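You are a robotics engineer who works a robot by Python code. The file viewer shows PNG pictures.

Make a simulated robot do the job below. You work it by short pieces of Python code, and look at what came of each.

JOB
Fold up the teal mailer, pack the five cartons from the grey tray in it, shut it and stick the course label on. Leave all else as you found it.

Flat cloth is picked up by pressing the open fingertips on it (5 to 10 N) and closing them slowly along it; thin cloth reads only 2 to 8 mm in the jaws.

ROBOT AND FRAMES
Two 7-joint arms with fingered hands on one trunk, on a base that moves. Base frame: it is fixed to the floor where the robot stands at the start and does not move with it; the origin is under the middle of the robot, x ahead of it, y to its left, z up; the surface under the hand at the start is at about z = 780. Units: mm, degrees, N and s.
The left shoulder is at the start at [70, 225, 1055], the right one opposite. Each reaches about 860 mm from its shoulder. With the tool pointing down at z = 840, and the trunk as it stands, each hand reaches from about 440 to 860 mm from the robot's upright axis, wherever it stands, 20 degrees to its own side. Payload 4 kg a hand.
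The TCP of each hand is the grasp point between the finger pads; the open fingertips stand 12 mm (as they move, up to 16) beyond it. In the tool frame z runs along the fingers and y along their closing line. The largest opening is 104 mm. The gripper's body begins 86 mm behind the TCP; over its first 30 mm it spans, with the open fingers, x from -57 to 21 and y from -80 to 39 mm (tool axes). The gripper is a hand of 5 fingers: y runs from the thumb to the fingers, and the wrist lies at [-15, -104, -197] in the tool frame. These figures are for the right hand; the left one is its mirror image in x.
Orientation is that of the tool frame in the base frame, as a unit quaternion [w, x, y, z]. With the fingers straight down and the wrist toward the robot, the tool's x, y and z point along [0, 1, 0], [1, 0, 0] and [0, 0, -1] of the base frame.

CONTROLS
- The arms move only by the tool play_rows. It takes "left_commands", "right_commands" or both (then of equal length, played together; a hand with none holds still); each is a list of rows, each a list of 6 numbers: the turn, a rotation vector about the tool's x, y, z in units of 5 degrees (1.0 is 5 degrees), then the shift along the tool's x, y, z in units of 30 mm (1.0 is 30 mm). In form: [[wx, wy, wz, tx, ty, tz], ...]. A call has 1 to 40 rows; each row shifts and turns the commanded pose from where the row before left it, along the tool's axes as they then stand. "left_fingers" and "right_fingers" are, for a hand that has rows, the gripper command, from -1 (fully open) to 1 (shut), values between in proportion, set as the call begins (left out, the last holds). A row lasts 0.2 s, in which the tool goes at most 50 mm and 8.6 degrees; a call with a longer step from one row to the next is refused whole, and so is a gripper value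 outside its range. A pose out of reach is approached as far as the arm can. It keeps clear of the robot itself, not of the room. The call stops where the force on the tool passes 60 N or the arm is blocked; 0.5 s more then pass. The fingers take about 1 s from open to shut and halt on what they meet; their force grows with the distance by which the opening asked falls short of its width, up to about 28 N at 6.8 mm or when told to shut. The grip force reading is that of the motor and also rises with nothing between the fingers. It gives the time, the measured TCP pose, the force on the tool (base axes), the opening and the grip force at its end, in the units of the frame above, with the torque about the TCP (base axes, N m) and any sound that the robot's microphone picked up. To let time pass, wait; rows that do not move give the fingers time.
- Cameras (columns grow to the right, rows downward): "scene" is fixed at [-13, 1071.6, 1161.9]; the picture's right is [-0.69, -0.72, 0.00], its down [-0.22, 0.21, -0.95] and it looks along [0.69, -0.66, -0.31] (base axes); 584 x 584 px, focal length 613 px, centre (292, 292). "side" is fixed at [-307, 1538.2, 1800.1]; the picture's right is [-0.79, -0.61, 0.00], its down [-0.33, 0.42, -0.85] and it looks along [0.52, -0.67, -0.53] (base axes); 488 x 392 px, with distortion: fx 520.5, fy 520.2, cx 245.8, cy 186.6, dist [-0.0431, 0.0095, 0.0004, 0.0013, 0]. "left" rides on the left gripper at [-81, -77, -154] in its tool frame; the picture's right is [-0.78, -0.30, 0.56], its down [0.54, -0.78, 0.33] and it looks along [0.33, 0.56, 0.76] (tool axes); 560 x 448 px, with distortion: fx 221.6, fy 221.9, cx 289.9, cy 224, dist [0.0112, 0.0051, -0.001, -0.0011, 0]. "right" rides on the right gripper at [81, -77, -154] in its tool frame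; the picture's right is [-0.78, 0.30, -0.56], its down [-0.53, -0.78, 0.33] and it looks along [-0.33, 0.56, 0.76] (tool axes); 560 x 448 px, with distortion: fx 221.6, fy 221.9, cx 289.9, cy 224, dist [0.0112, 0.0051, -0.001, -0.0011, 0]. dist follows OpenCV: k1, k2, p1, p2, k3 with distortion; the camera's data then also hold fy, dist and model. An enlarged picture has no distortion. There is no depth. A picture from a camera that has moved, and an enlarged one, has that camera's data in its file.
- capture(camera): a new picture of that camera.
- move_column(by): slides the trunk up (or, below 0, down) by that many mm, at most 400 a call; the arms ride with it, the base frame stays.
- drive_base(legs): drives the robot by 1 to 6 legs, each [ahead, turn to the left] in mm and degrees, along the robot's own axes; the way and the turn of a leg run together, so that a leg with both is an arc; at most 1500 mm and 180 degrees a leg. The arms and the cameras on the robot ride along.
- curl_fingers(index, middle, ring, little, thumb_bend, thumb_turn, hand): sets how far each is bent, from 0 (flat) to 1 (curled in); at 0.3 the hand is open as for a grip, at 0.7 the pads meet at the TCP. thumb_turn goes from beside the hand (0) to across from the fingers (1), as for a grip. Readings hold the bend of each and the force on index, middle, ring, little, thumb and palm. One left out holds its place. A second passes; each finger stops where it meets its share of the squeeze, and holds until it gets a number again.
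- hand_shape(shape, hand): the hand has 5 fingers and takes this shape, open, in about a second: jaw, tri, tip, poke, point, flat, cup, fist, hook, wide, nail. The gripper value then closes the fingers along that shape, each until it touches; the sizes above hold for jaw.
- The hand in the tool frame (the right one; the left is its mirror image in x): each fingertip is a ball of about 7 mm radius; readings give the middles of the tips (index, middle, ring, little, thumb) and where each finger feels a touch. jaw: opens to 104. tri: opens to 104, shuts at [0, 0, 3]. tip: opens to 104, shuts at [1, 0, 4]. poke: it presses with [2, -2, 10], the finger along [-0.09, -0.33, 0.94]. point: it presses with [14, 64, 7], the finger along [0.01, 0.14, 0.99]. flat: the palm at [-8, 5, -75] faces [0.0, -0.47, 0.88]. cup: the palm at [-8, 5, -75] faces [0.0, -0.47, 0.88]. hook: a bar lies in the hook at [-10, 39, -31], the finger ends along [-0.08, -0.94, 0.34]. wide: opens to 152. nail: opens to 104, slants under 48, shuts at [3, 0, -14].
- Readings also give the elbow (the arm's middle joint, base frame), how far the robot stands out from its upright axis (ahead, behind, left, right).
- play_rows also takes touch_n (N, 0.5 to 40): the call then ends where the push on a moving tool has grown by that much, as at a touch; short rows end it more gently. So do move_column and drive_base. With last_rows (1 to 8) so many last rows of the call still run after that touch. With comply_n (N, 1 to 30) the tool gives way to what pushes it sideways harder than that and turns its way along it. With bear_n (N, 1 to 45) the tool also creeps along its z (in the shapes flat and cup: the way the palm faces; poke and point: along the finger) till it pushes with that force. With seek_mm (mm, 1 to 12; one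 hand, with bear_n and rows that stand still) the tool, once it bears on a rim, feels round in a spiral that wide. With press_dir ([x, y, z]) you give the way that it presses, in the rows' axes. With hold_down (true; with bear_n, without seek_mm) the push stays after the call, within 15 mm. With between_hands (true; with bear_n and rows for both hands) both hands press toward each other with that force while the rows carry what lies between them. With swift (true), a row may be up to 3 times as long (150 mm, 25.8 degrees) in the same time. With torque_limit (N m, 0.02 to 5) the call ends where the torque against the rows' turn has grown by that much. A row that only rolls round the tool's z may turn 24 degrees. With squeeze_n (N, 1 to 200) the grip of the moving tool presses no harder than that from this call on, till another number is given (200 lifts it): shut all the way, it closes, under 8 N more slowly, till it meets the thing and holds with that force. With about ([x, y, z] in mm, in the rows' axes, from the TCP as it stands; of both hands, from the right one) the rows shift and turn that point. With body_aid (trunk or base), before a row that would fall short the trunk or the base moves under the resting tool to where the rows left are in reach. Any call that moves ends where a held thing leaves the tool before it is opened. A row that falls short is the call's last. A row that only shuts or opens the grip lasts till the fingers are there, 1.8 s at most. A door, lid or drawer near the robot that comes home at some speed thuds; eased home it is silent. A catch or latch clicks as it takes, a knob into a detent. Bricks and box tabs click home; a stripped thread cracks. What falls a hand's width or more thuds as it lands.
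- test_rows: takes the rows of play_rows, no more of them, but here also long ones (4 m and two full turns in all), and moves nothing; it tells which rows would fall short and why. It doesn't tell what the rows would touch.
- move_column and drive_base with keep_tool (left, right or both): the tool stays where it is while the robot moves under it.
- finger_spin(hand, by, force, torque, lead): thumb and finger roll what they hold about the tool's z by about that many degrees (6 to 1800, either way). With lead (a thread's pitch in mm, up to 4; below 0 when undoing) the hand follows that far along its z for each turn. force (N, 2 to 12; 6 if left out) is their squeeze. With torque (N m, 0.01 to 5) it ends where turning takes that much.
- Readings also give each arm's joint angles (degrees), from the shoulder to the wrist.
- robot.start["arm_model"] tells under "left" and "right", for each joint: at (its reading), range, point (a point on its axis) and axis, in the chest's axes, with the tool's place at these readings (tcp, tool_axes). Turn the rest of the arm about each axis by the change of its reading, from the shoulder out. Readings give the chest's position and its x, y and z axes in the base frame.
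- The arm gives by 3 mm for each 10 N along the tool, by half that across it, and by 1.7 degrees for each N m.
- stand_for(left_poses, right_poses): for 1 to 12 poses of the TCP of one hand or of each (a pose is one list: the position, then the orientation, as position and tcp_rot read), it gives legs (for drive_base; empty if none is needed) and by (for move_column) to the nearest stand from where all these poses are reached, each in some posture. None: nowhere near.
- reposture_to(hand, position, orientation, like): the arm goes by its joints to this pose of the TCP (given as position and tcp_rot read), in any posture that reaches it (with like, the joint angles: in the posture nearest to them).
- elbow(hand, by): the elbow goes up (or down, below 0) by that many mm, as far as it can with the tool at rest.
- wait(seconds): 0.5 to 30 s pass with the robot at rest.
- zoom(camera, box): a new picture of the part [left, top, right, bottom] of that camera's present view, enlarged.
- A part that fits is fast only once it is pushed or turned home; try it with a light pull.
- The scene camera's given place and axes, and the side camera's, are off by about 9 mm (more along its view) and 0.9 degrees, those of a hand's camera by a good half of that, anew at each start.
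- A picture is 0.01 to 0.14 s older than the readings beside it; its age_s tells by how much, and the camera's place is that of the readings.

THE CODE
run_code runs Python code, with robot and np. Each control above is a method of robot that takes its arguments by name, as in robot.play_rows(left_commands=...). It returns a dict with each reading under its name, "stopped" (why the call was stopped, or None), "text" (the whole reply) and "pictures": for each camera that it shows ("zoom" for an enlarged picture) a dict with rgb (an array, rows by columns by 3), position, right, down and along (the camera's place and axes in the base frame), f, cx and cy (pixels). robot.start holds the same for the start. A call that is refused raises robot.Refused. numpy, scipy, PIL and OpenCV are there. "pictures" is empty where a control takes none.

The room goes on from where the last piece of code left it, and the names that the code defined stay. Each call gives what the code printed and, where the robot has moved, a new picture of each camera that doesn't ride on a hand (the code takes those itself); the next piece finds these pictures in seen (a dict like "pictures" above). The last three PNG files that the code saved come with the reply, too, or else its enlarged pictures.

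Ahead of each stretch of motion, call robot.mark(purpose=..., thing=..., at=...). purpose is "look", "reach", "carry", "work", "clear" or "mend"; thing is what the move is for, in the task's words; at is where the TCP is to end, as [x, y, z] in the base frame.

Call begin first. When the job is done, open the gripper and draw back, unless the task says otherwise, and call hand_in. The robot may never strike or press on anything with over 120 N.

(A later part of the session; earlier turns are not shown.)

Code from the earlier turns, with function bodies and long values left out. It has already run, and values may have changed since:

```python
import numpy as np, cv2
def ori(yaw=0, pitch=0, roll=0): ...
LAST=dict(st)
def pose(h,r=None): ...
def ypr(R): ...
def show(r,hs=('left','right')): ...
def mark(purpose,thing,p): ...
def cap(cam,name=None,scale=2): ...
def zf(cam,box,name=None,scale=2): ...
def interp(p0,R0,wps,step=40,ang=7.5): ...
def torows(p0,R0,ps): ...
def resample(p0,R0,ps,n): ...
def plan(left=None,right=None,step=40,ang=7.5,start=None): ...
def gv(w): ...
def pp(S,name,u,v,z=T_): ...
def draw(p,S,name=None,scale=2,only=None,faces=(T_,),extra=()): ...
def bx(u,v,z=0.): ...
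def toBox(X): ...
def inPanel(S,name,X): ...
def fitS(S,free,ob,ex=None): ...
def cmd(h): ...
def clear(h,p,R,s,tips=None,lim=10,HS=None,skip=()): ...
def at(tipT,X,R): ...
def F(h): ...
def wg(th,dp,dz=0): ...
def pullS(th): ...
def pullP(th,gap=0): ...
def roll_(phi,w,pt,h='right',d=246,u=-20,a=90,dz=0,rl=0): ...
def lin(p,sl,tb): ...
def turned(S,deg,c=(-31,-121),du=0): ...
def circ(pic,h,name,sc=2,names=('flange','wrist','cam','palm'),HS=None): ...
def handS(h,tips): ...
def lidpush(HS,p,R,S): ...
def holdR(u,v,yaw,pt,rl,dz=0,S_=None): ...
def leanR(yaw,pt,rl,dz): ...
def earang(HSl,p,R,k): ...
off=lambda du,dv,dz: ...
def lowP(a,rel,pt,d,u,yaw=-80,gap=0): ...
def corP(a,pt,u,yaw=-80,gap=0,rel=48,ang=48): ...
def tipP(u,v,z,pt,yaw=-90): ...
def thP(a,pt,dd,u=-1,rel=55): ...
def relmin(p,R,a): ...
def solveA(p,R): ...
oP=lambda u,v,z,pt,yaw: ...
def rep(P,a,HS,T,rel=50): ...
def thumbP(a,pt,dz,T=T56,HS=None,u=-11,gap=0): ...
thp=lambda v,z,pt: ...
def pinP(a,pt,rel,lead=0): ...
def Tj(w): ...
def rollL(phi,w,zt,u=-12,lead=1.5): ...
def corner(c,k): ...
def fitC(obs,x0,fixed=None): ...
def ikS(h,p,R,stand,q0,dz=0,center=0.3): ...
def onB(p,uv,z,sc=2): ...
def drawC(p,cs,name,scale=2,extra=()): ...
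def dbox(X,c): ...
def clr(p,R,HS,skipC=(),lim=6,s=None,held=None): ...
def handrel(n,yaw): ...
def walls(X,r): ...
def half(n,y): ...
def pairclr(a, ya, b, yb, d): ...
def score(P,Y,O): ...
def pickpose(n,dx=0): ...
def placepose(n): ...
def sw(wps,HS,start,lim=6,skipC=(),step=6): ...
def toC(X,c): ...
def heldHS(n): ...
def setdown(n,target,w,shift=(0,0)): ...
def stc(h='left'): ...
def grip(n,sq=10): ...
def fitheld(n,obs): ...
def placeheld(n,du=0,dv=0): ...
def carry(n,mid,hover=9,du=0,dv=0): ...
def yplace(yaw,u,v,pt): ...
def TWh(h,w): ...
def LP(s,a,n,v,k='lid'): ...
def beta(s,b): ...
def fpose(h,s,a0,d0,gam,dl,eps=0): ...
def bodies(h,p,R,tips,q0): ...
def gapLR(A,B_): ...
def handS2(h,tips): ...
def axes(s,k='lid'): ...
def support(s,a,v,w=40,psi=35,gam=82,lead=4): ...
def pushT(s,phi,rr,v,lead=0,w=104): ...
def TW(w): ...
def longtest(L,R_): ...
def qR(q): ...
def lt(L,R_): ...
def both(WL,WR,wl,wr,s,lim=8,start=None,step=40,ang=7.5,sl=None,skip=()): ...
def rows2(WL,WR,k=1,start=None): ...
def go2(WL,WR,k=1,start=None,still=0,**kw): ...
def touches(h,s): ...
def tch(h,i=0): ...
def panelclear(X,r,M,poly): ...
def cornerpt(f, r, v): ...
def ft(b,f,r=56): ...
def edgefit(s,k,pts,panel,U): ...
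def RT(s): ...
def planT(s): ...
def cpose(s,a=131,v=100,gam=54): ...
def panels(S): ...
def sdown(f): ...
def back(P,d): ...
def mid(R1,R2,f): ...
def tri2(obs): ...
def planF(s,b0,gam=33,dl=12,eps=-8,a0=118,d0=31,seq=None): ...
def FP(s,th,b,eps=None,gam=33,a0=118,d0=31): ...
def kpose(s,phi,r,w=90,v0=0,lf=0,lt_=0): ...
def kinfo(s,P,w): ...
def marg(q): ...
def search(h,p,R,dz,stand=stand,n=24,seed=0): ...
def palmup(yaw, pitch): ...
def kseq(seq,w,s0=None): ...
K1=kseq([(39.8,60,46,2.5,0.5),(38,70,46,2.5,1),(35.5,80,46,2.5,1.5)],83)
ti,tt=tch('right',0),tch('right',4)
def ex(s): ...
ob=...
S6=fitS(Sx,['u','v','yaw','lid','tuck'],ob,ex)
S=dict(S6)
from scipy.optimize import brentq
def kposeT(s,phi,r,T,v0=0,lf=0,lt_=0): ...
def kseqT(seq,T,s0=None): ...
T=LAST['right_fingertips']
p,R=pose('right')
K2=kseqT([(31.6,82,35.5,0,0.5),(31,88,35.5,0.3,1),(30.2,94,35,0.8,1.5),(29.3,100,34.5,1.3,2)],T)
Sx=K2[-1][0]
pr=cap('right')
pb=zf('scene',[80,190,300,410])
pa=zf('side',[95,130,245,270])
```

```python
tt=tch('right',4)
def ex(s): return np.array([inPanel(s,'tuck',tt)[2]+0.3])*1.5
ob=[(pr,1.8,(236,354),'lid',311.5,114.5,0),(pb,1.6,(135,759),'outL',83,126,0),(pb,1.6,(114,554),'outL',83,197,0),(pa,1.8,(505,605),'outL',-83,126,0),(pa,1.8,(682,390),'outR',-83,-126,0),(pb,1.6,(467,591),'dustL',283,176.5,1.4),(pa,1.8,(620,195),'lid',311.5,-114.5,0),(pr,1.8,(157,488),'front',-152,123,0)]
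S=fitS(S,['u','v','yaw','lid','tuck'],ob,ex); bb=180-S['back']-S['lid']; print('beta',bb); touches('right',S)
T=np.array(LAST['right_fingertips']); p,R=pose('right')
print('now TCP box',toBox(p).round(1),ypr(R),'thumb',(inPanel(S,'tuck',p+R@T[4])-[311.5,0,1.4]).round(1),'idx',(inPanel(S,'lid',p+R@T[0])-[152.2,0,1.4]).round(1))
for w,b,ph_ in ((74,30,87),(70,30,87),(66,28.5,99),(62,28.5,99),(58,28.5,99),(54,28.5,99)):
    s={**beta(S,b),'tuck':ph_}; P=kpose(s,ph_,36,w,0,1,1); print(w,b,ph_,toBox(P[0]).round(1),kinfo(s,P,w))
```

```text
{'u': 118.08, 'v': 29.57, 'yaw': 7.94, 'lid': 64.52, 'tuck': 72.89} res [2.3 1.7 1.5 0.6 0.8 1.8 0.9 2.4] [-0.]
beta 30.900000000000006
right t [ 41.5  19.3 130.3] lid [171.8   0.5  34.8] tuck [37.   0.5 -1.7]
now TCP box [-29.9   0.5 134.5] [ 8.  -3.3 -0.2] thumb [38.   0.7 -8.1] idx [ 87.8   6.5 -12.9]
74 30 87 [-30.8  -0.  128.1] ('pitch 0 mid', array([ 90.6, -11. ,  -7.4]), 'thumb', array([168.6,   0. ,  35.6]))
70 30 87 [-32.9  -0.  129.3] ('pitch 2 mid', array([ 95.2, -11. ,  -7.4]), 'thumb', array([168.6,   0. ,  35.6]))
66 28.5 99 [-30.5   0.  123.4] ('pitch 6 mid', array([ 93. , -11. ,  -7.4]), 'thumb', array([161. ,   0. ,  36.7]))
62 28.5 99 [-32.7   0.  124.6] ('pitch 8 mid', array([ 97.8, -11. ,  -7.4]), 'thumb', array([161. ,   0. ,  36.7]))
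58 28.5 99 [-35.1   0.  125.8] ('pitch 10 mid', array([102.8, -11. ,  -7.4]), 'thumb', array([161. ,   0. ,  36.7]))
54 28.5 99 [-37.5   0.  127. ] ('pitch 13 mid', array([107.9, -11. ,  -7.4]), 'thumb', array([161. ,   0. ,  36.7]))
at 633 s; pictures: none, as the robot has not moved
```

```python
def simK(traj,Mc=0.21,Mf=0.08,mu=0.38,kt=0.0032,b0=30.9,ph0=73.,kf=(0.9,2.0),kth=(1.3,2.5),verbose=False):
    # traj: list of (thumb centre xz, finger centre xz, pitch) commanded, box frame at start; quasi-static relaxation
    x=0.;b=np.radians(b0);ph=np.radians(ph0); sl=[None,None]; out=[]
    def geo(x,b,ph):
        H=np.array([88+x,72.]); a=np.array([-np.cos(b),np.sin(b)]); n=np.array([-np.sin(b),-np.cos(b)]); C=H+159.3*a
        t=np.cos(ph)*a+np.sin(ph)*n; m=-np.sin(ph)*a+np.cos(ph)*n; return H,a,n,C,t,m
    for (Pt,Pf) in traj:
        for it in range(260):
            H,a,n,C,t,m=geo(x,b,ph); Fs=[]; new=[]
            for i,(P,O,tt,nn,k) in enumerate(((Pt,C,t,m,1.5),(Pf,H,a,n,1.2))):
                pen=(P-O)@nn+8.4; s=(P-O)@tt
                if sl[i] is None: sl[i]=s
                N=max(pen,0)*k; g=np.clip((s-sl[i])*k,-mu*N,mu*N); s0=s-g/k
                Fs.append((N*nn+g*tt,O+s0*tt,N,g)); new.append(s0)
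            cr=lambda r,F: r[0]*F[1]-r[1]*F[0]
            Mt=cr(Fs[0][1]-C,Fs[0][0])/1000-kt*(np.degrees(ph)-50)
            Ml=sum(cr(p-H,F) for F,p,_,_ in Fs)/1000-(Mc-Mf)
            Fx=sum(F[0] for F,*_ in Fs); Fz=2.7-sum(F[1] for F,*_ in Fs)
            dz_=lambda v,l: np.sign(v)*max(abs(v)-l,0)
            dph=Mt*0.15; db=dz_(Ml,Mf)*0.006; dx=dz_(Fx,mu*Fz)*0.1
            ph+=dph; b-=db; x+=dx
            if abs(dph)<2e-5 and abs(db)<5e-6 and abs(dx)<5e-4: break
        sl=new; H,a,n,C,t,m=geo(x,b,ph); tip=C+65*t-1.4*m-[x,0]
        out.append((round(x,1),round(np.degrees(b),1),round(np.degrees(ph),1),'r',round(sl[0],1),'a',round(sl[1],1),'T',round(Fs[0][2],1),round(Fs[0][3],1),'N',round(Fs[1][2],1),round(Fs[1][3],1),'tip',tip.round(1).tolist()))
    return out
def tips2(u,z,pit,w):
    c,s_=np.cos(np.radians(pit)),np.sin(np.radians(pit)); y=np.array([c,s_]); zz=np.array([s_,-c]); P=np.array([u,z])
    return P-(w/2+8)*y+2.6*zz,P+(w/2+7)*y+4.2*zz
def mk(keys,n=14):
    keys=np.array(keys,float); return [tips2(*k) for a,b in zip(keys[:-1],keys[1:]) for k in np.linspace(a,b,n)[1:]]
st=(-29.9+1.9,134.0,-3.3,85)
def run(name,keys,**kw):
    o=simK(mk(keys),**kw); print(name); 
    for i in range(12,len(o),13): print('   ',*o[i])
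run('simult',[st,(-29,128,1,74),(-30.5,123,6,64)])
run('close first x2',[st,st[:3]+(74,),(-29,128,1,74),(-29,128,1,64),(-30.5,123,6,64)])
run('rigid',[st,(-24,125,-3,85),(-18,117,-1,85)])
```

```text
simult
    6.8 28.2 77.5 r 35.5 a 95.1 T 2.5 0.2 N 0.0 0.0 tip [-95.9, 98.9]
    7.8 26.5 85.7 r 35.5 a 100.0 T 3.2 -0.9 N 2.0 0.8 tip [-89.1, 87.9]
close first x2
    4.9 30.8 75.9 r 34.9 a 94.4 T 2.4 -0.7 N 0.6 0.2 tip [-95.7, 108.6]
    6.9 28.0 77.0 r 34.9 a 95.1 T 2.5 0.2 N 0.0 0.0 tip [-96.4, 98.5]
    8.0 27.7 80.8 r 32.1 a 99.8 T 3.1 -1.2 N 2.2 0.8 tip [-93.2, 94.8]
    13.8 23.8 73.5 r 32.1 a 105.7 T 2.3 0.2 N 0.0 0.0 tip [-100.8, 87.7]
rigid
    5.9 28.3 77.7 r 35.5 a 82.5 T 2.5 0.0 N 0.4 -0.1 tip [-95.6, 99.2]
    15.2 24.5 76.0 r 35.0 a 82.5 T 2.4 -0.9 N 2.1 -0.7 tip [-98.5, 88.0]
at 633 s; pictures: none, as the robot has not moved
```

```python
TL=TWh('left',104); HLs=handS2('left',TL)
def stop_pose(s,v0,yaw,pit,gap,z0=56,roll=0):
    R=ori(s['yaw']+yaw,pit,roll); N,C,r=HLs
    def P(u): return at(TL[0],bx(u,v0,z0),R)
    def g(u):
        c=clear('left',*P(u),s,HS=HLs,lim=60); return min(v for k,v in c.items() if k.split('>')[1] in('back','lid') and k[0] in 'imrl')-gap
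    return P(brentq(g,90,135,xtol=0.05))
Rh=pose('right'); br=bodies('right',*Rh,LAST['right_fingertips'],np.array(LAST['right_joint angles']))
for v0,yaw,pit in ((55,-55,10),(55,-50,10),(50,-55,15),(60,-45,5),(45,-60,18),(60,-50,18)):
    P=stop_pose(S,v0,yaw,pit,0); bl=bodies('left',*P,TL,np.array([50,25,-40,50,90,-40,0.]))
    print(v0,yaw,pit,P[0].round(),bl[3].round(),round(bl[4],1),gapLR(bl,br),clear('left',*P,S,HS=HLs,lim=9))
    print('    ',robot.test_rows(left_commands=torows(*pose('left'),[P]))['text'].split('\nleft fing')[0])
```

```text
55 -55 10 [174. 145.  49.] [ 64.   9. -46.  21.  85. -48. -60.] 0.0 (72, 'i1', 'i2') {'i2>back': -0.0, 'i3>back': -0.0, 'i2>lid': 0.2, 'i3>lid': 0.7, 'iT>back': 4.7}
     every row is in reach
55 -50 10 [170. 142.  49.] [ 61.  13. -50.  34.  80. -44. -44.] 0.0 (68, 'palm', 'i2') {'i2>back': -0.0, 'i3>back': -0.0, 'i2>lid': 0.1, 'i3>lid': 0.7, 'iT>back': 4.7, 't2>outL': 6.0, 't2>stL': 7.1, 't1>dustL': 7.9, 't1>lid': 9.0}
     every row is in reach
50 -55 15 [176. 139.  44.] [ 62.  10. -42.  23.  88. -46. -65.] 0.0 (72, 'i1', 'i2') {'i2>lid': -0.0, 'i2>back': 0.3, 'i3>back': 0.4, 'i3>lid': 1.1, 'iT>back': 5.8, 't2>outL': 6.3, 't2>stL': 7.7}
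     every row is in reach
60 -45 5 [164. 143.  54.] [ 62.  15. -56.  39.  72. -45. -28.] 0.0 (56, 'cam', 'cam') {'i2>back': 0.0, 'i3>back': 0.0, 'i2>lid': 0.5, 'i3>lid': 0.7, 'iT>back': 3.8, 't2>outL': 5.8, 't1>dustL': 5.9, 't1>lid': 6.4, 't2>stL': 6.9}
     every row is in reach
45 -60 18 [182. 137.  41.] [ 62.   7. -36.  17.  91. -49. -78.] 10.4 (74, 'i1', 'i2') {'i2>lid': 0.0, 'i2>back': 0.3, 'i3>back': 0.6, 'i3>lid': 1.4, 'iT>back': 6.3, 't2>outL': 6.4, 't1>outL': 7.7, 't2>stL': 7.8, 't1>stL': 8.1, 'i1>lid': 8.7}
     left hand would fall short: row 1 (row 1: the arm is stretched; short by 8.0 mm and 2.0 degrees; the last pose is in reach with the trunk moved by -50.0 mm; with body_aid the robot looks for a place from which the rows are in reach)
60 -50 18 [173. 146.  41.] [ 56.  15. -43.  36.  85. -39. -55.] 0.0 (79, 'i1', 'i2') {'i2>lid': 0.0, 'i2>back': 0.2, 'i3>back': 0.9, 'i3>lid': 1.7, 'iT>back': 7.1, 'i1>lid': 8.0}
     every row is in reach
at 633 s; pictures: scene, side
```

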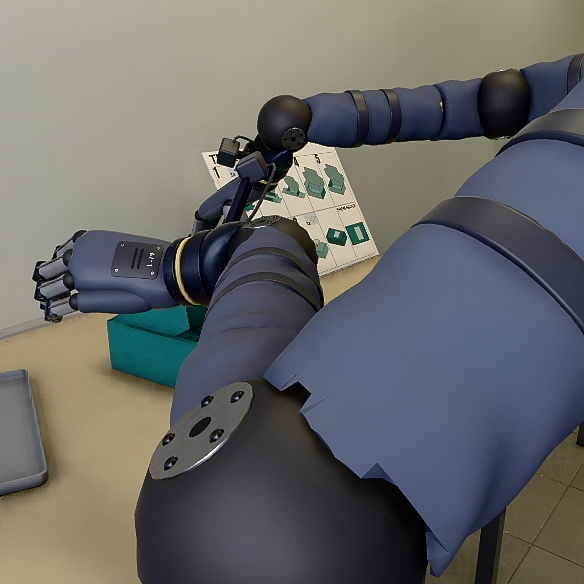

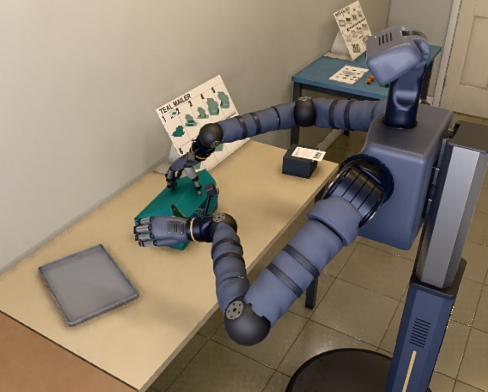

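```python
PS=stop_pose(S,58,-52,12,1.0,z0=60); print(PS[0],ypr(PS[1]),clear('left',*PS,S,HS=HLs,lim=10))
sL=stc('left')
C1=(np.array([95,275,165.]),mid(sL[1],PS[1],0.45)); C2=(np.array([160,215,105.]),mid(sL[1],PS[1],0.85)); C3=(PS[0]+off(10,16,14),PS[1])
both([C1,C2,C3],[Rh],104,85,S,lim=14)
print(lt([C1,C2,C3,PS],[Rh]*4))
a=plan([C1,C2,C3],None,40,7.5,{'left':sL}); print(len(a['left_commands']),robot.test_rows(**a)['text'][:200])
```

```text
[171.3 145.7  50.7] [-44.1  12.   -0. ] {'i2>back': 1.0, 'i3>back': 1.0, 'i2>lid': 1.1, 'i3>lid': 1.1, 'iT>back': 4.6, 'iT>lid': 9.6}
rows 14 gap (81, 'cam', 'cam', 13.7) q {'left': array([ 63.,  14., -47.,  29.,  85., -47., -54.]), 'right': array([ 74.,   9., -79.,  66.,  46., -69.,  52.])}
  left {'iT>back': (13.6, 14.0)}
  right {'tT>tuck': (-2.3, 0.3), 't2>tuck': (2.5, 0.3), 'mT>lid': (3.9, 0.3), 'iT>lid': (4.5, 0.3), 'rT>lid': (7.9, 0.3), 'm3>lid': (10.8, 0.3), 'i3>lid': (11.5, 0.3)}
every row is in reach
14 every row is in reach
left fingertips at the last pose, as now bent (base frame): [[769.0, 682.0, 846.0], [779.0, 696.0, 846.0], [788.0, 710.0, 850.0], [796.0, 722.0, 862.0], [734.0, 716.0, 836.0]]
at 633 s; pictures: scene, side
```

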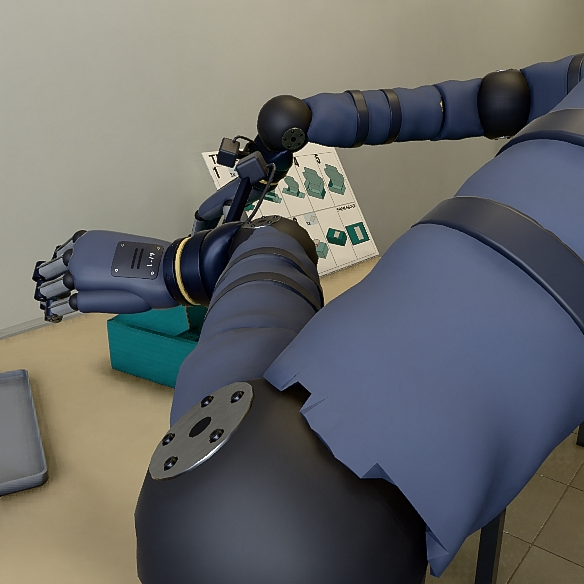

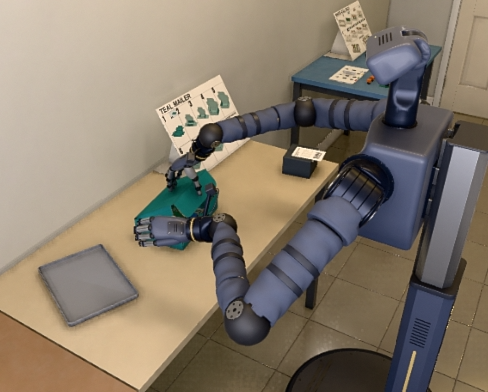

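```python
mark('reach','back wall of the teal mailer',PS[0])
WL=interp(*sL,[C1,C2,C3],40,7.5)+resample(*C3,[PS],3)
r=go2(WL,None,1,start={'left':sL},left_fingers=-1)
show(r,['right']); touches('right',S); touches('left',S)
pc=cap('left'); pr=cap('right'); pb=zf('scene',[80,190,300,410]); pa=zf('side',[95,130,245,270])
draw(pc,S,'c.png',1.8,only=['tuck','lid','front','back'],faces=(0,)); draw(pa,S,'a.png',1.8,only=['dustL','stL','stR','tuck','front','outL']); draw(pb,S,'b.png',1.6,only=['dustL','outL','lid','tuck'])
```

```text
t 636.7 stopped: None | stand [-578.2    9.4    0.6] cz 1206.4
  left p [170.3 147.3  53. ] ypr [-43.6  12.3  -0.2] F [1.8 2.6 1.6] w 95.1 ff [2.5, 0.0, 0.0, 0.1, 0.0, 0.0] q [  83.   12. -142.   32.   18.   29.   98.] el [-190.  293.  372.]
  > left_touch: [[-9.8, 52.6, -9.0], -, -, -, -]
  > right_touch: [-, -, -, -, [-1.1, -43.8, 7.2]]
  > left joints allow a turn about the tool's z of: [10.0, -20.0]
t 636.7 stopped: None | stand [-578.2    9.4    0.6] cz 1206.4
  right p [ 88.4  26.2 134.4] ypr [ 8.  -3.2 -0.1] F [-1.8 -0.1  1.8] w 82.9 ff [0.0, 0.0, 0.0, 0.0, 2.0, 0.0] q [ 79.  10. -88.  66.  52. -65.  56.] el [-185. -249.  364.]
  > left_touch: [[-9.8, 52.6, -9.0], -, -, -, -]
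  > right_touch: [-, -, -, -, [-1.1, -43.8, 7.2]]
  > left joints allow a turn about the tool's z of: [10.0, -20.0]
right t [ 44.9  19.  129.7] lid [168.6  -0.3  33.7] tuck [34.9 -0.3  1. ]
left i [199.4 106.1  73. ] lid [-2.2 64.5 -2.5] tuck [-49.9  64.5 153.6]
at 639 s; pictures: scene, side, c.png, a.png, b.png
```

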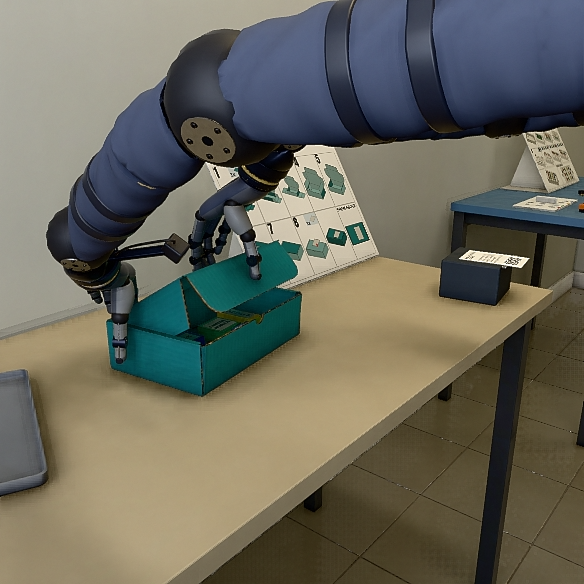

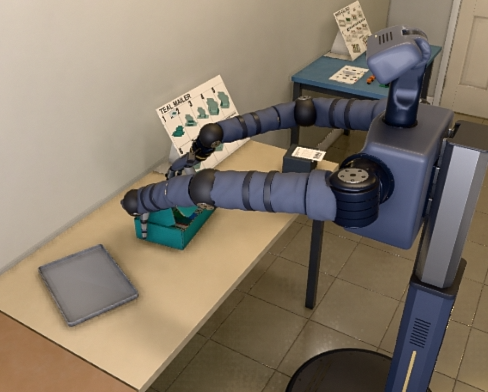

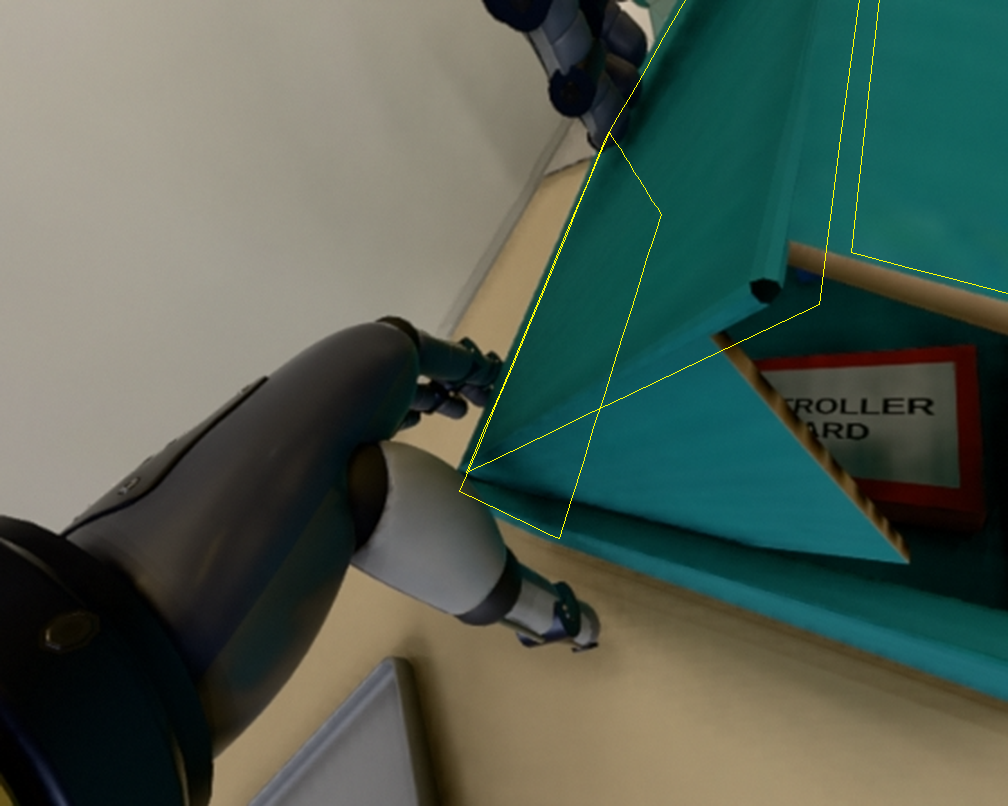

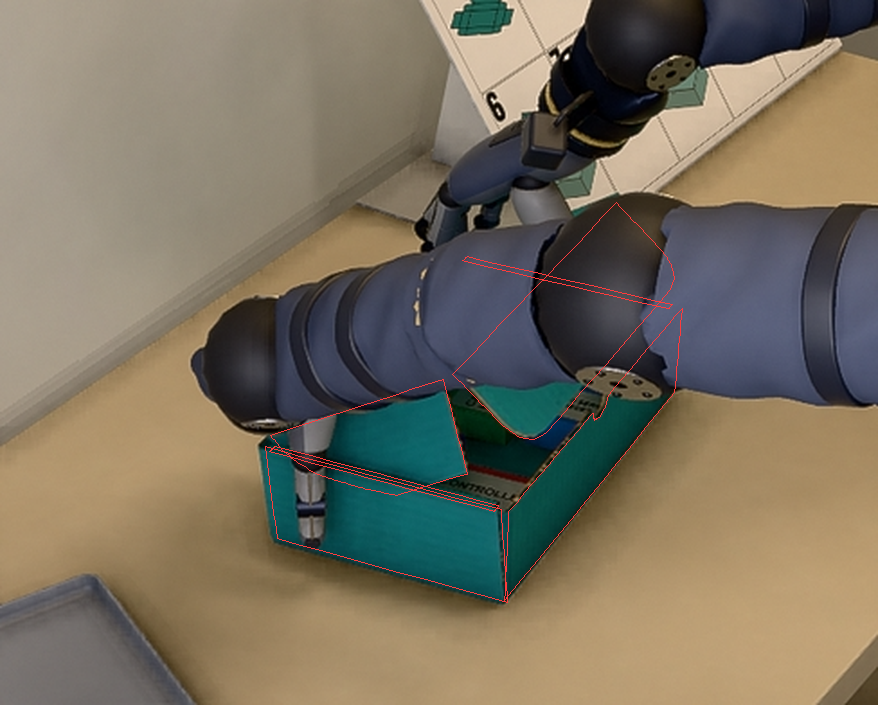

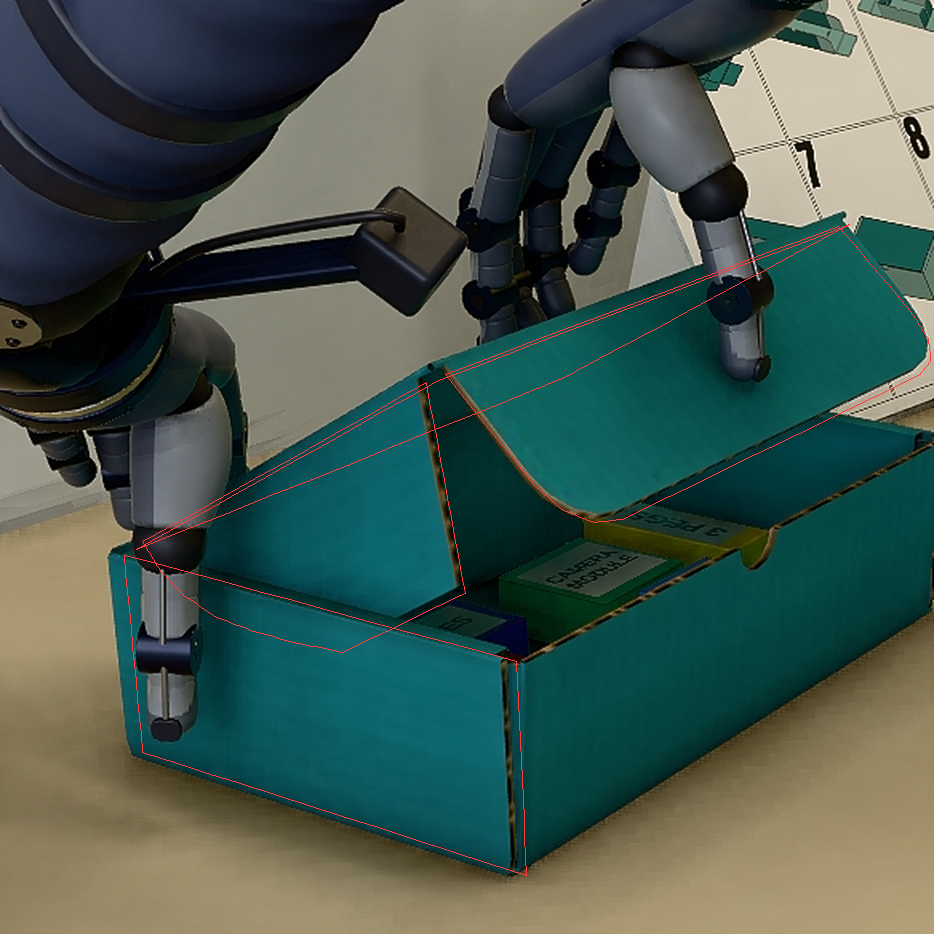

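```python
tt=tch('right',4)
def ex(s): return np.array([inPanel(s,'tuck',tt)[2]+0.3])*1.0
ob=[(pb,1.6,(131,755),'outL',83,126,0),(pb,1.6,(109,551),'outL',83,197,0),(pb,1.6,(512,876),'outL',-83,126,0),(pb,1.6,(461,589),'dustL',283,176.5,1.4),(pb,1.6,(436,368),'lid',311.5,114.5,1.4),(pb,1.6,(845,216),'lid',311.5,-114.5,1.4),(pc,1.8,(765,291),'lid',311.5,114.5,1.4),(pc,1.8,(908,562),'dustL',283,176.5,1.4),(pa,1.8,(503,604),'outL',-83,126,0)]
S7=fitS(S,['u','v','yaw','lid','tuck'],ob,ex); print('beta',180-S7['back']-S7['lid']); touches('right',S7); touches('left',S7)
draw(pb,S7,'b.png',1.6,only=['dustL','outL','lid','tuck','front']); draw(pr,S7,'c.png',1.8,only=['tuck','lid','front'],faces=(0,))
print(LAST['right_fingertips'],LAST['left_fingertips'])
```

```text
{'u': 120.5, 'v': 29.09, 'yaw': 7.76, 'lid': 63.99, 'tuck': 75.85} res [1.4 2.  1.1 1.5 2.  0.8 1.5 1.3 0.5] [0.]
beta 31.43
right t [ 44.9  19.  129.7] lid [170.2   0.2  36.4] tuck [38.   0.2 -1.7]
left i [199.4 106.1  73. ] lid [ 0.  65.6 -1.2] tuck [-40.1  65.6 154.1]
[[6.0, 49.5, 3.5], [-10.3, 48.6, 3.6], [-27.1, 49.5, -0.2], [-41.7, 46.8, -14.2], [-0.4, -49.6, 2.8]] [[-5.0, 58.5, 2.2], [10.8, 58.8, 4.0], [26.9, 60.0, 0.8], [42.9, 56.3, -19.3], [-0.6, -59.0, 0.7]]
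at 639 s; pictures: b.png, c.png
```

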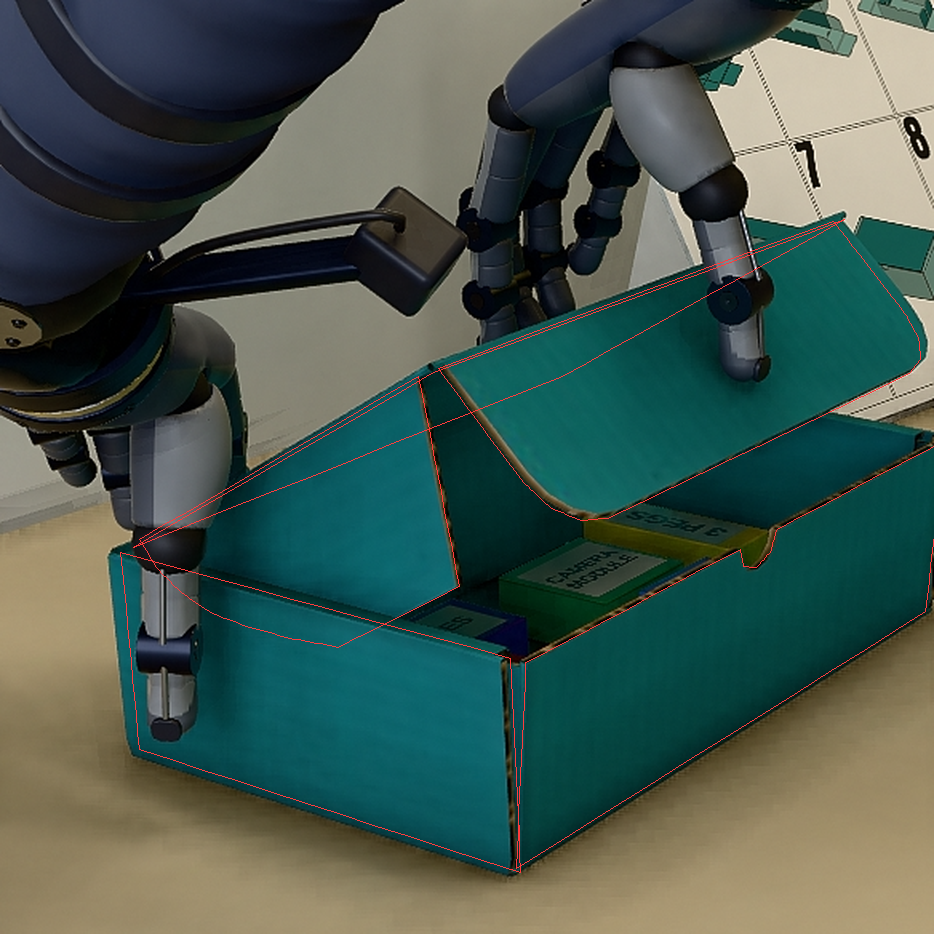

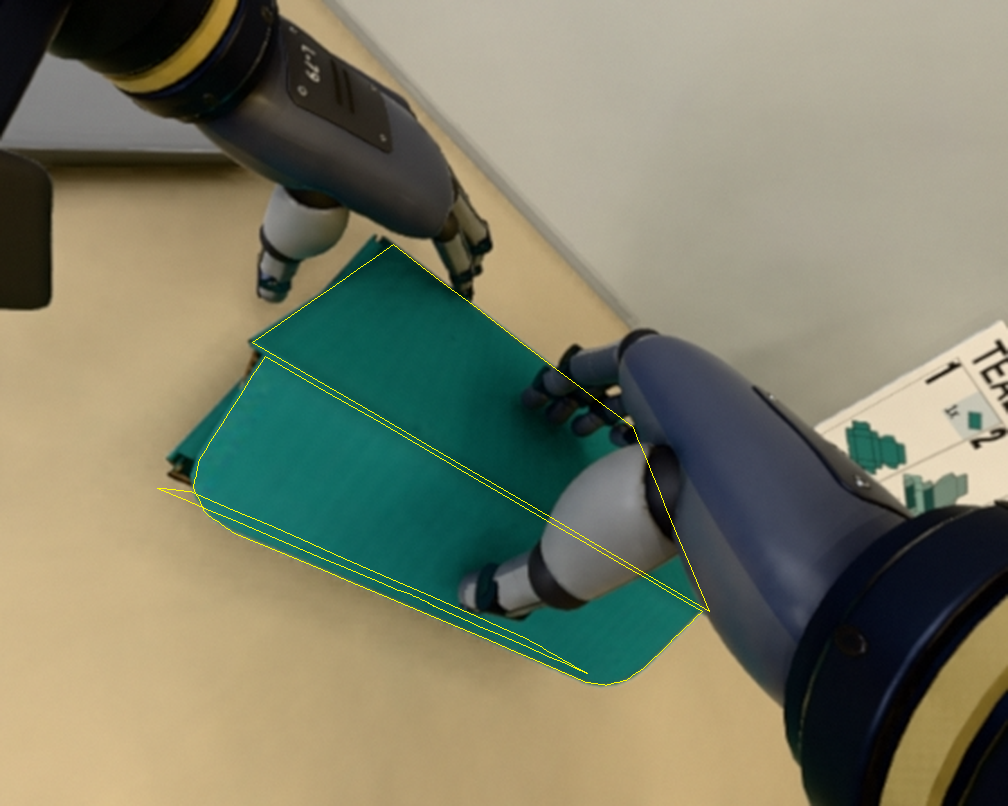

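```python
S=dict(S7); T=LAST['right_fingertips']
K2=kseqT([(31.3,82,38,-3,0.7),(31,88,37.5,-4,1.4),(30.6,94,37,-5,2),(30.2,101,36.5,-6,2.8)],T)
sL=stc('left'); WL=[(sL[0]+off(-0.6*(i+1),0,0),sL[1]) for i in range(4)]
mark('work','tuck flap of the teal mailer',K2[-1][1][0])
r=go2(WL,[x[1] for x in K2],2,start={'left':sL,'right':pose('right')},still=1)
Sx=K2[-1][0]; touches('right',Sx); touches('left',Sx); print(LAST['right_fingertips'])
pr=cap('right'); pb=zf('scene',[80,190,320,410])
draw(pr,Sx,'c.png',1.8,only=['tuck','lid','front'],faces=(0,)); draw(pb,Sx,'b.png',1.6,only=['dustL','outL','lid','tuck','front'])
```

```text
31.3 82 [ 92.2  25.6 131.3] pitch -2.0 idx [ 85.5   6.4 -11.4] tip [-90.4  -0.  105.3] {}
31 88 [ 95.5  26.1 128.7] pitch -0.5 idx [ 81.8   6.4 -12.4] tip [-85.1   0.  100.3] {'t2>tuck': 0.4}
30.6 94 [ 98.8  26.5 126.2] pitch 0.6 idx [ 78.    6.4 -13.4] tip [-79.5   0.   95.6] {'t2>tuck': -1.1}
30.2 101 [103.1  27.1 123.5] pitch 1.4 idx [ 73.    6.4 -14.4] tip [-72.4  -0.   91.2] {'t2>tuck': -3.0, 't2>lid': 0.1}
t 644.3 stopped: None | stand [-578.2    9.4    0.6] cz 1204.0
  left p [170.  146.1  54.8] ypr [-43.3  12.4  -0.1] F [6.  0.7 3.3] w 94.7 ff [6.8, 0.0, 0.0, 0.0, 0.0, 0.1] q [  82.   15. -130.   34.   -1.   27.  106.] el [-195.  303.  364.]
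  right p [104.6  27.3 124.8] ypr [ 8.   0.9 -0. ] F [-4.7 -1.3  3.8] w 84.4 ff [0.1, 0.0, 0.0, 0.1, 5.4, 0.1] q [ 77.   9. -88.  65.  47. -61.  58.] el [-185. -249.  353.]
  > left_touch: [[-10.3, 47.1, -8.7], -, -, -, -]
  > right_touch: [-, -, -, -, [0.4, -45.3, 3.9]]
  > left joints allow a turn about the tool's z of: [10.0, -20.0]
  > right joints allow a turn about the tool's z of: [60.0, -70.0]
right t [ 59.8  21.4 120.2] lid [153.2   0.6  33.4] tuck [33.9  0.6 -0.4]
left i [195.1 108.4  73.5] lid [ 3.7 68.5  0.4] tuck [ 30.1  68.5 152.7]
[[6.0, 49.5, 3.5], [-10.3, 48.6, 3.6], [-27.1, 49.5, -0.2], [-43.1, 47.8, -14.4], [0.3, -51.3, 3.2]]
at 646 s; pictures: scene, side, c.png, b.png
```

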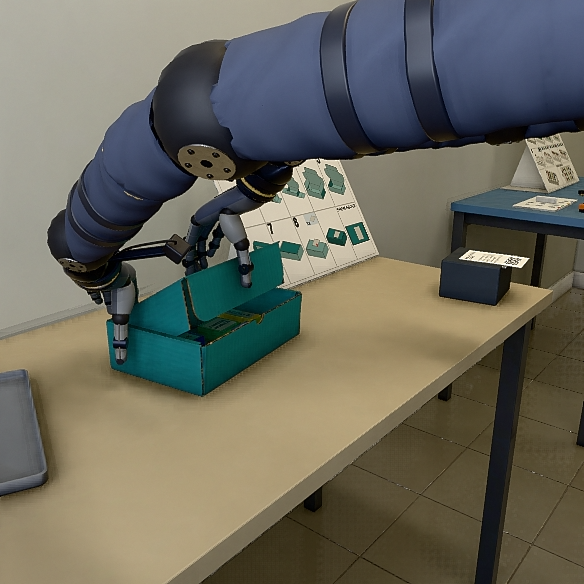

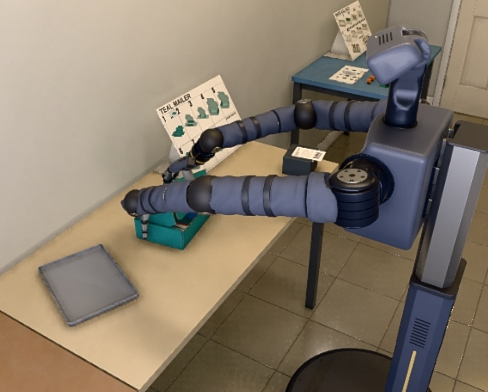

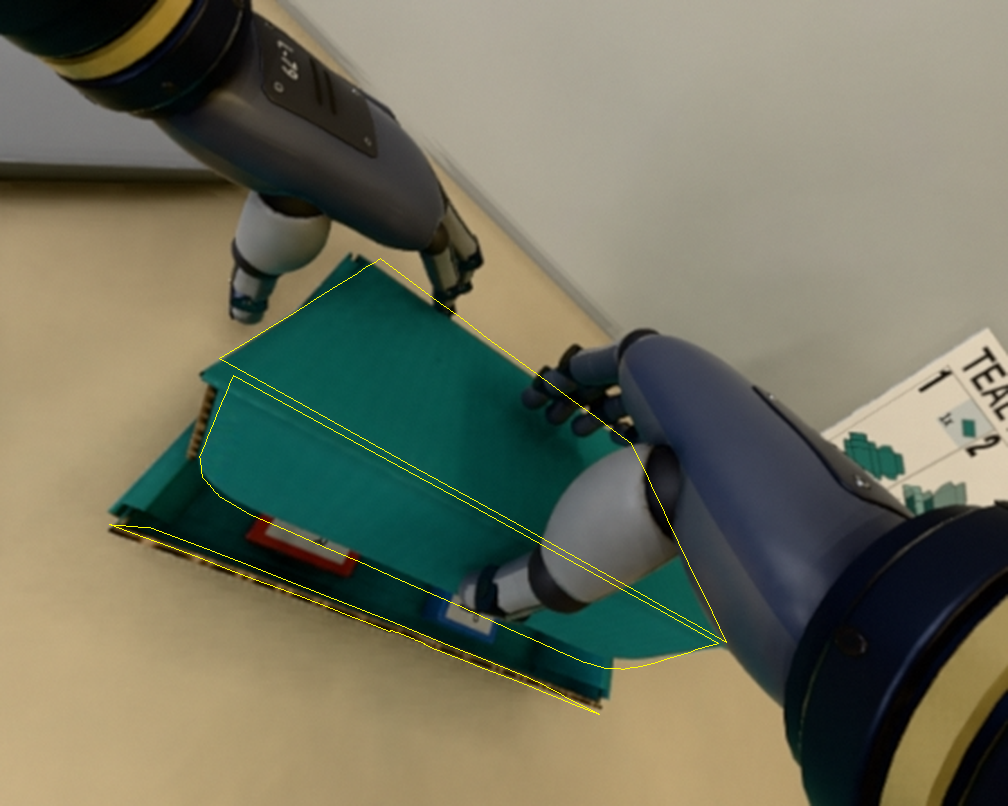

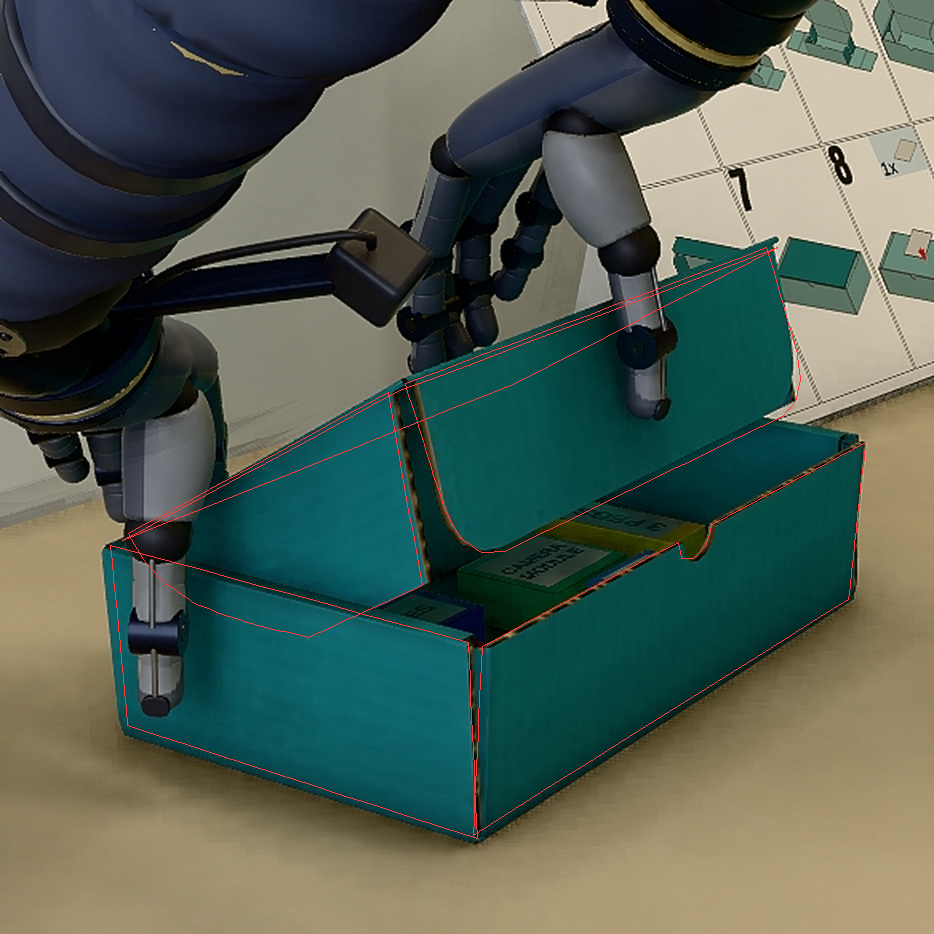

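```python
tt=tch('right',4)
ob=[(pb,1.6,(121,734),'outL',83,126,0),(pb,1.6,(102,548),'outL',83,197,0),(pb,1.6,(474,840),'outL',-83,126,0),(pb,1.6,(427,582),'dustL',283,176.5,1.4),(pb,1.6,(405,380),'lid',311.5,114.5,1.4),(pb,1.6,(776,240),'lid',311.5,-114.5,1.4),(pr,1.8,(202,377),'lid',311.5,114.5,1.4),(pr,1.8,(109,528),'front',-152,123,0),(pr,1.8,(603,709),'front',-152,-123,0),(pb,1.6,(855,600),'front',-82,-123,0)]
S=fitS(Sx,['u','v','yaw','lid','tuck'],ob,ex); bb=180-S['back']-S['lid']; print('beta',bb); touches('right',S)
T=LAST['right_fingertips']; p,R=pose('right')
th=(inPanel(S,'tuck',p+R@np.array(T[4]))-[311.5,0,1.4]); ix=(inPanel(S,'lid',p+R@np.array(T[0]))-[152.2,0,1.4]); print('thumb',th.round(1),'idx',ix.round(1))
ph0=S['tuck']; lt0=th[2]+8.4; lf0=ix[2]+8.4
K3=kseqT([(b,ph0-d,th[0],lf0+f,lt0) for b,d,f in ((bb-3.5,0,1),(bb-7,0.5,2),(bb-10.5,1.5,3),(16.5,3,3.5))],T)
print([ (k,v) for k,v in clear('right',*K3[-1][1],K3[-1][0],HS=handS2('right',np.array(T)),lim=6).items()])
mark('work','lid of the teal mailer',K3[-1][1][0])
r=go2(None,[x[1] for x in K3],2,start={'right':pose('right')},touch_n=6)
Sx=K3[-1][0]; touches('right',Sx); show(r,['left'])
pr=cap('right'); pb=zf('scene',[80,190,320,410])
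draw(pr,Sx,'c.png',1.8,only=['tuck','lid','front'],faces=(0,)); draw(pb,Sx,'b.png',1.6,only=['dustL','outL','lid','tuck','front'])
```

```text
{'u': 119.93, 'v': 29.55, 'yaw': 8.7, 'lid': 64.92, 'tuck': 103.99} res [1.3 1.4 2.2 1.3 1.9 1.6 3.7 1.6 1.8 1.2] [-0.]
beta 30.5
right t [ 59.8  21.4 120.2] lid [152.6   1.   33.9] tuck [34.5  1.  -1.7]
thumb [35.7  1.  -7.6] idx [ 71.8   5.5 -15.8]
27.0 103.99 [101.8  26.5 117.8] pitch 3.7 idx [ 71.3   5.7 -14.8] tip [-69.9   0.   81.3] {'t2>tuck': -1.9, 't2>lid': -0.8}
23.5 103.49 [ 99.   26.  110.8] pitch 6.6 idx [ 71.    5.7 -13.8] tip [-70.8  -0.   71.7] {'t2>tuck': -1.9, 't2>lid': -0.9}
20.0 102.49 [ 96.4  25.6 103.7] pitch 9.4 idx [ 71.1   5.7 -12.8] tip [-71.6  -0.   62.2] {'t2>tuck': -1.7, 't2>lid': -0.6}
16.5 100.99 [93.9 25.3 96.8] pitch 12.6 idx [ 71.8   5.7 -12.3] tip [-72.4   0.   52.7] {'t2>tuck': -1.5, 't2>lid': 0.1}
[('tT>tuck', -2.1), ('t2>tuck', -1.5), ('t2>lid', 0.1), ('mT>lid', 3.4), ('iT>lid', 3.9)]
t 649.1 stopped: None | stand [-578.2    9.4    0.6] cz 1204.0
  right p [93.8 25.  98.3] ypr [ 8.6 13.   0.2] F [-2.8  0.1  2.8] w 84.1 ff [0.7, 1.4, 0.0, 0.0, 2.8, 0.1] q [ 72.  14. -91.  76.  26. -57.  74.] el [-201. -274.  322.]
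  > left_touch: [[-9.8, 45.5, -9.5], -, -, -, -]
  > right_touch: [[6.5, 46.6, 8.3], [-11.2, 48.5, 10.3], -, -, [-0.4, -43.1, 4.6]]
  > right joints allow a turn about the tool's z of: [80.0, -40.0]
right i [139.6  38.5 100.7] lid [72.6  5.9 -8.4] tuck [ 8.2  5.9 86.7]
right m [144.5  21.3  99.1] lid [ 70.  -11.8  -7.6] tuck [  9.6 -11.8  89.1]
right t [53.4 18.4 84.1] lid [152.5  -0.9  32.5] tuck [33.2 -0.9  0.5]
t 649.1 stopped: None | stand [-578.2    9.4    0.6] cz 1204.0
  left p [169.7 145.8  54.8] ypr [-43.5  12.5  -0.2] F [4.  0.2 3.4] w 94.7 ff [5.6, 0.1, 0.0, 0.1, 0.0, 0.0] q [  82.   15. -130.   34.   -1.   27.  105.] el [-195.  302.  367.]
  > left_touch: [[-9.8, 45.5, -9.5], -, -, -, -]
  > right_touch: [[6.5, 46.6, 8.3], [-11.2, 48.5, 10.3], -, -, [-0.4, -43.1, 4.6]]
  > right joints allow a turn about the tool's z of: [80.0, -40.0]
at 651 s; pictures: scene, side, c.png, b.png
```

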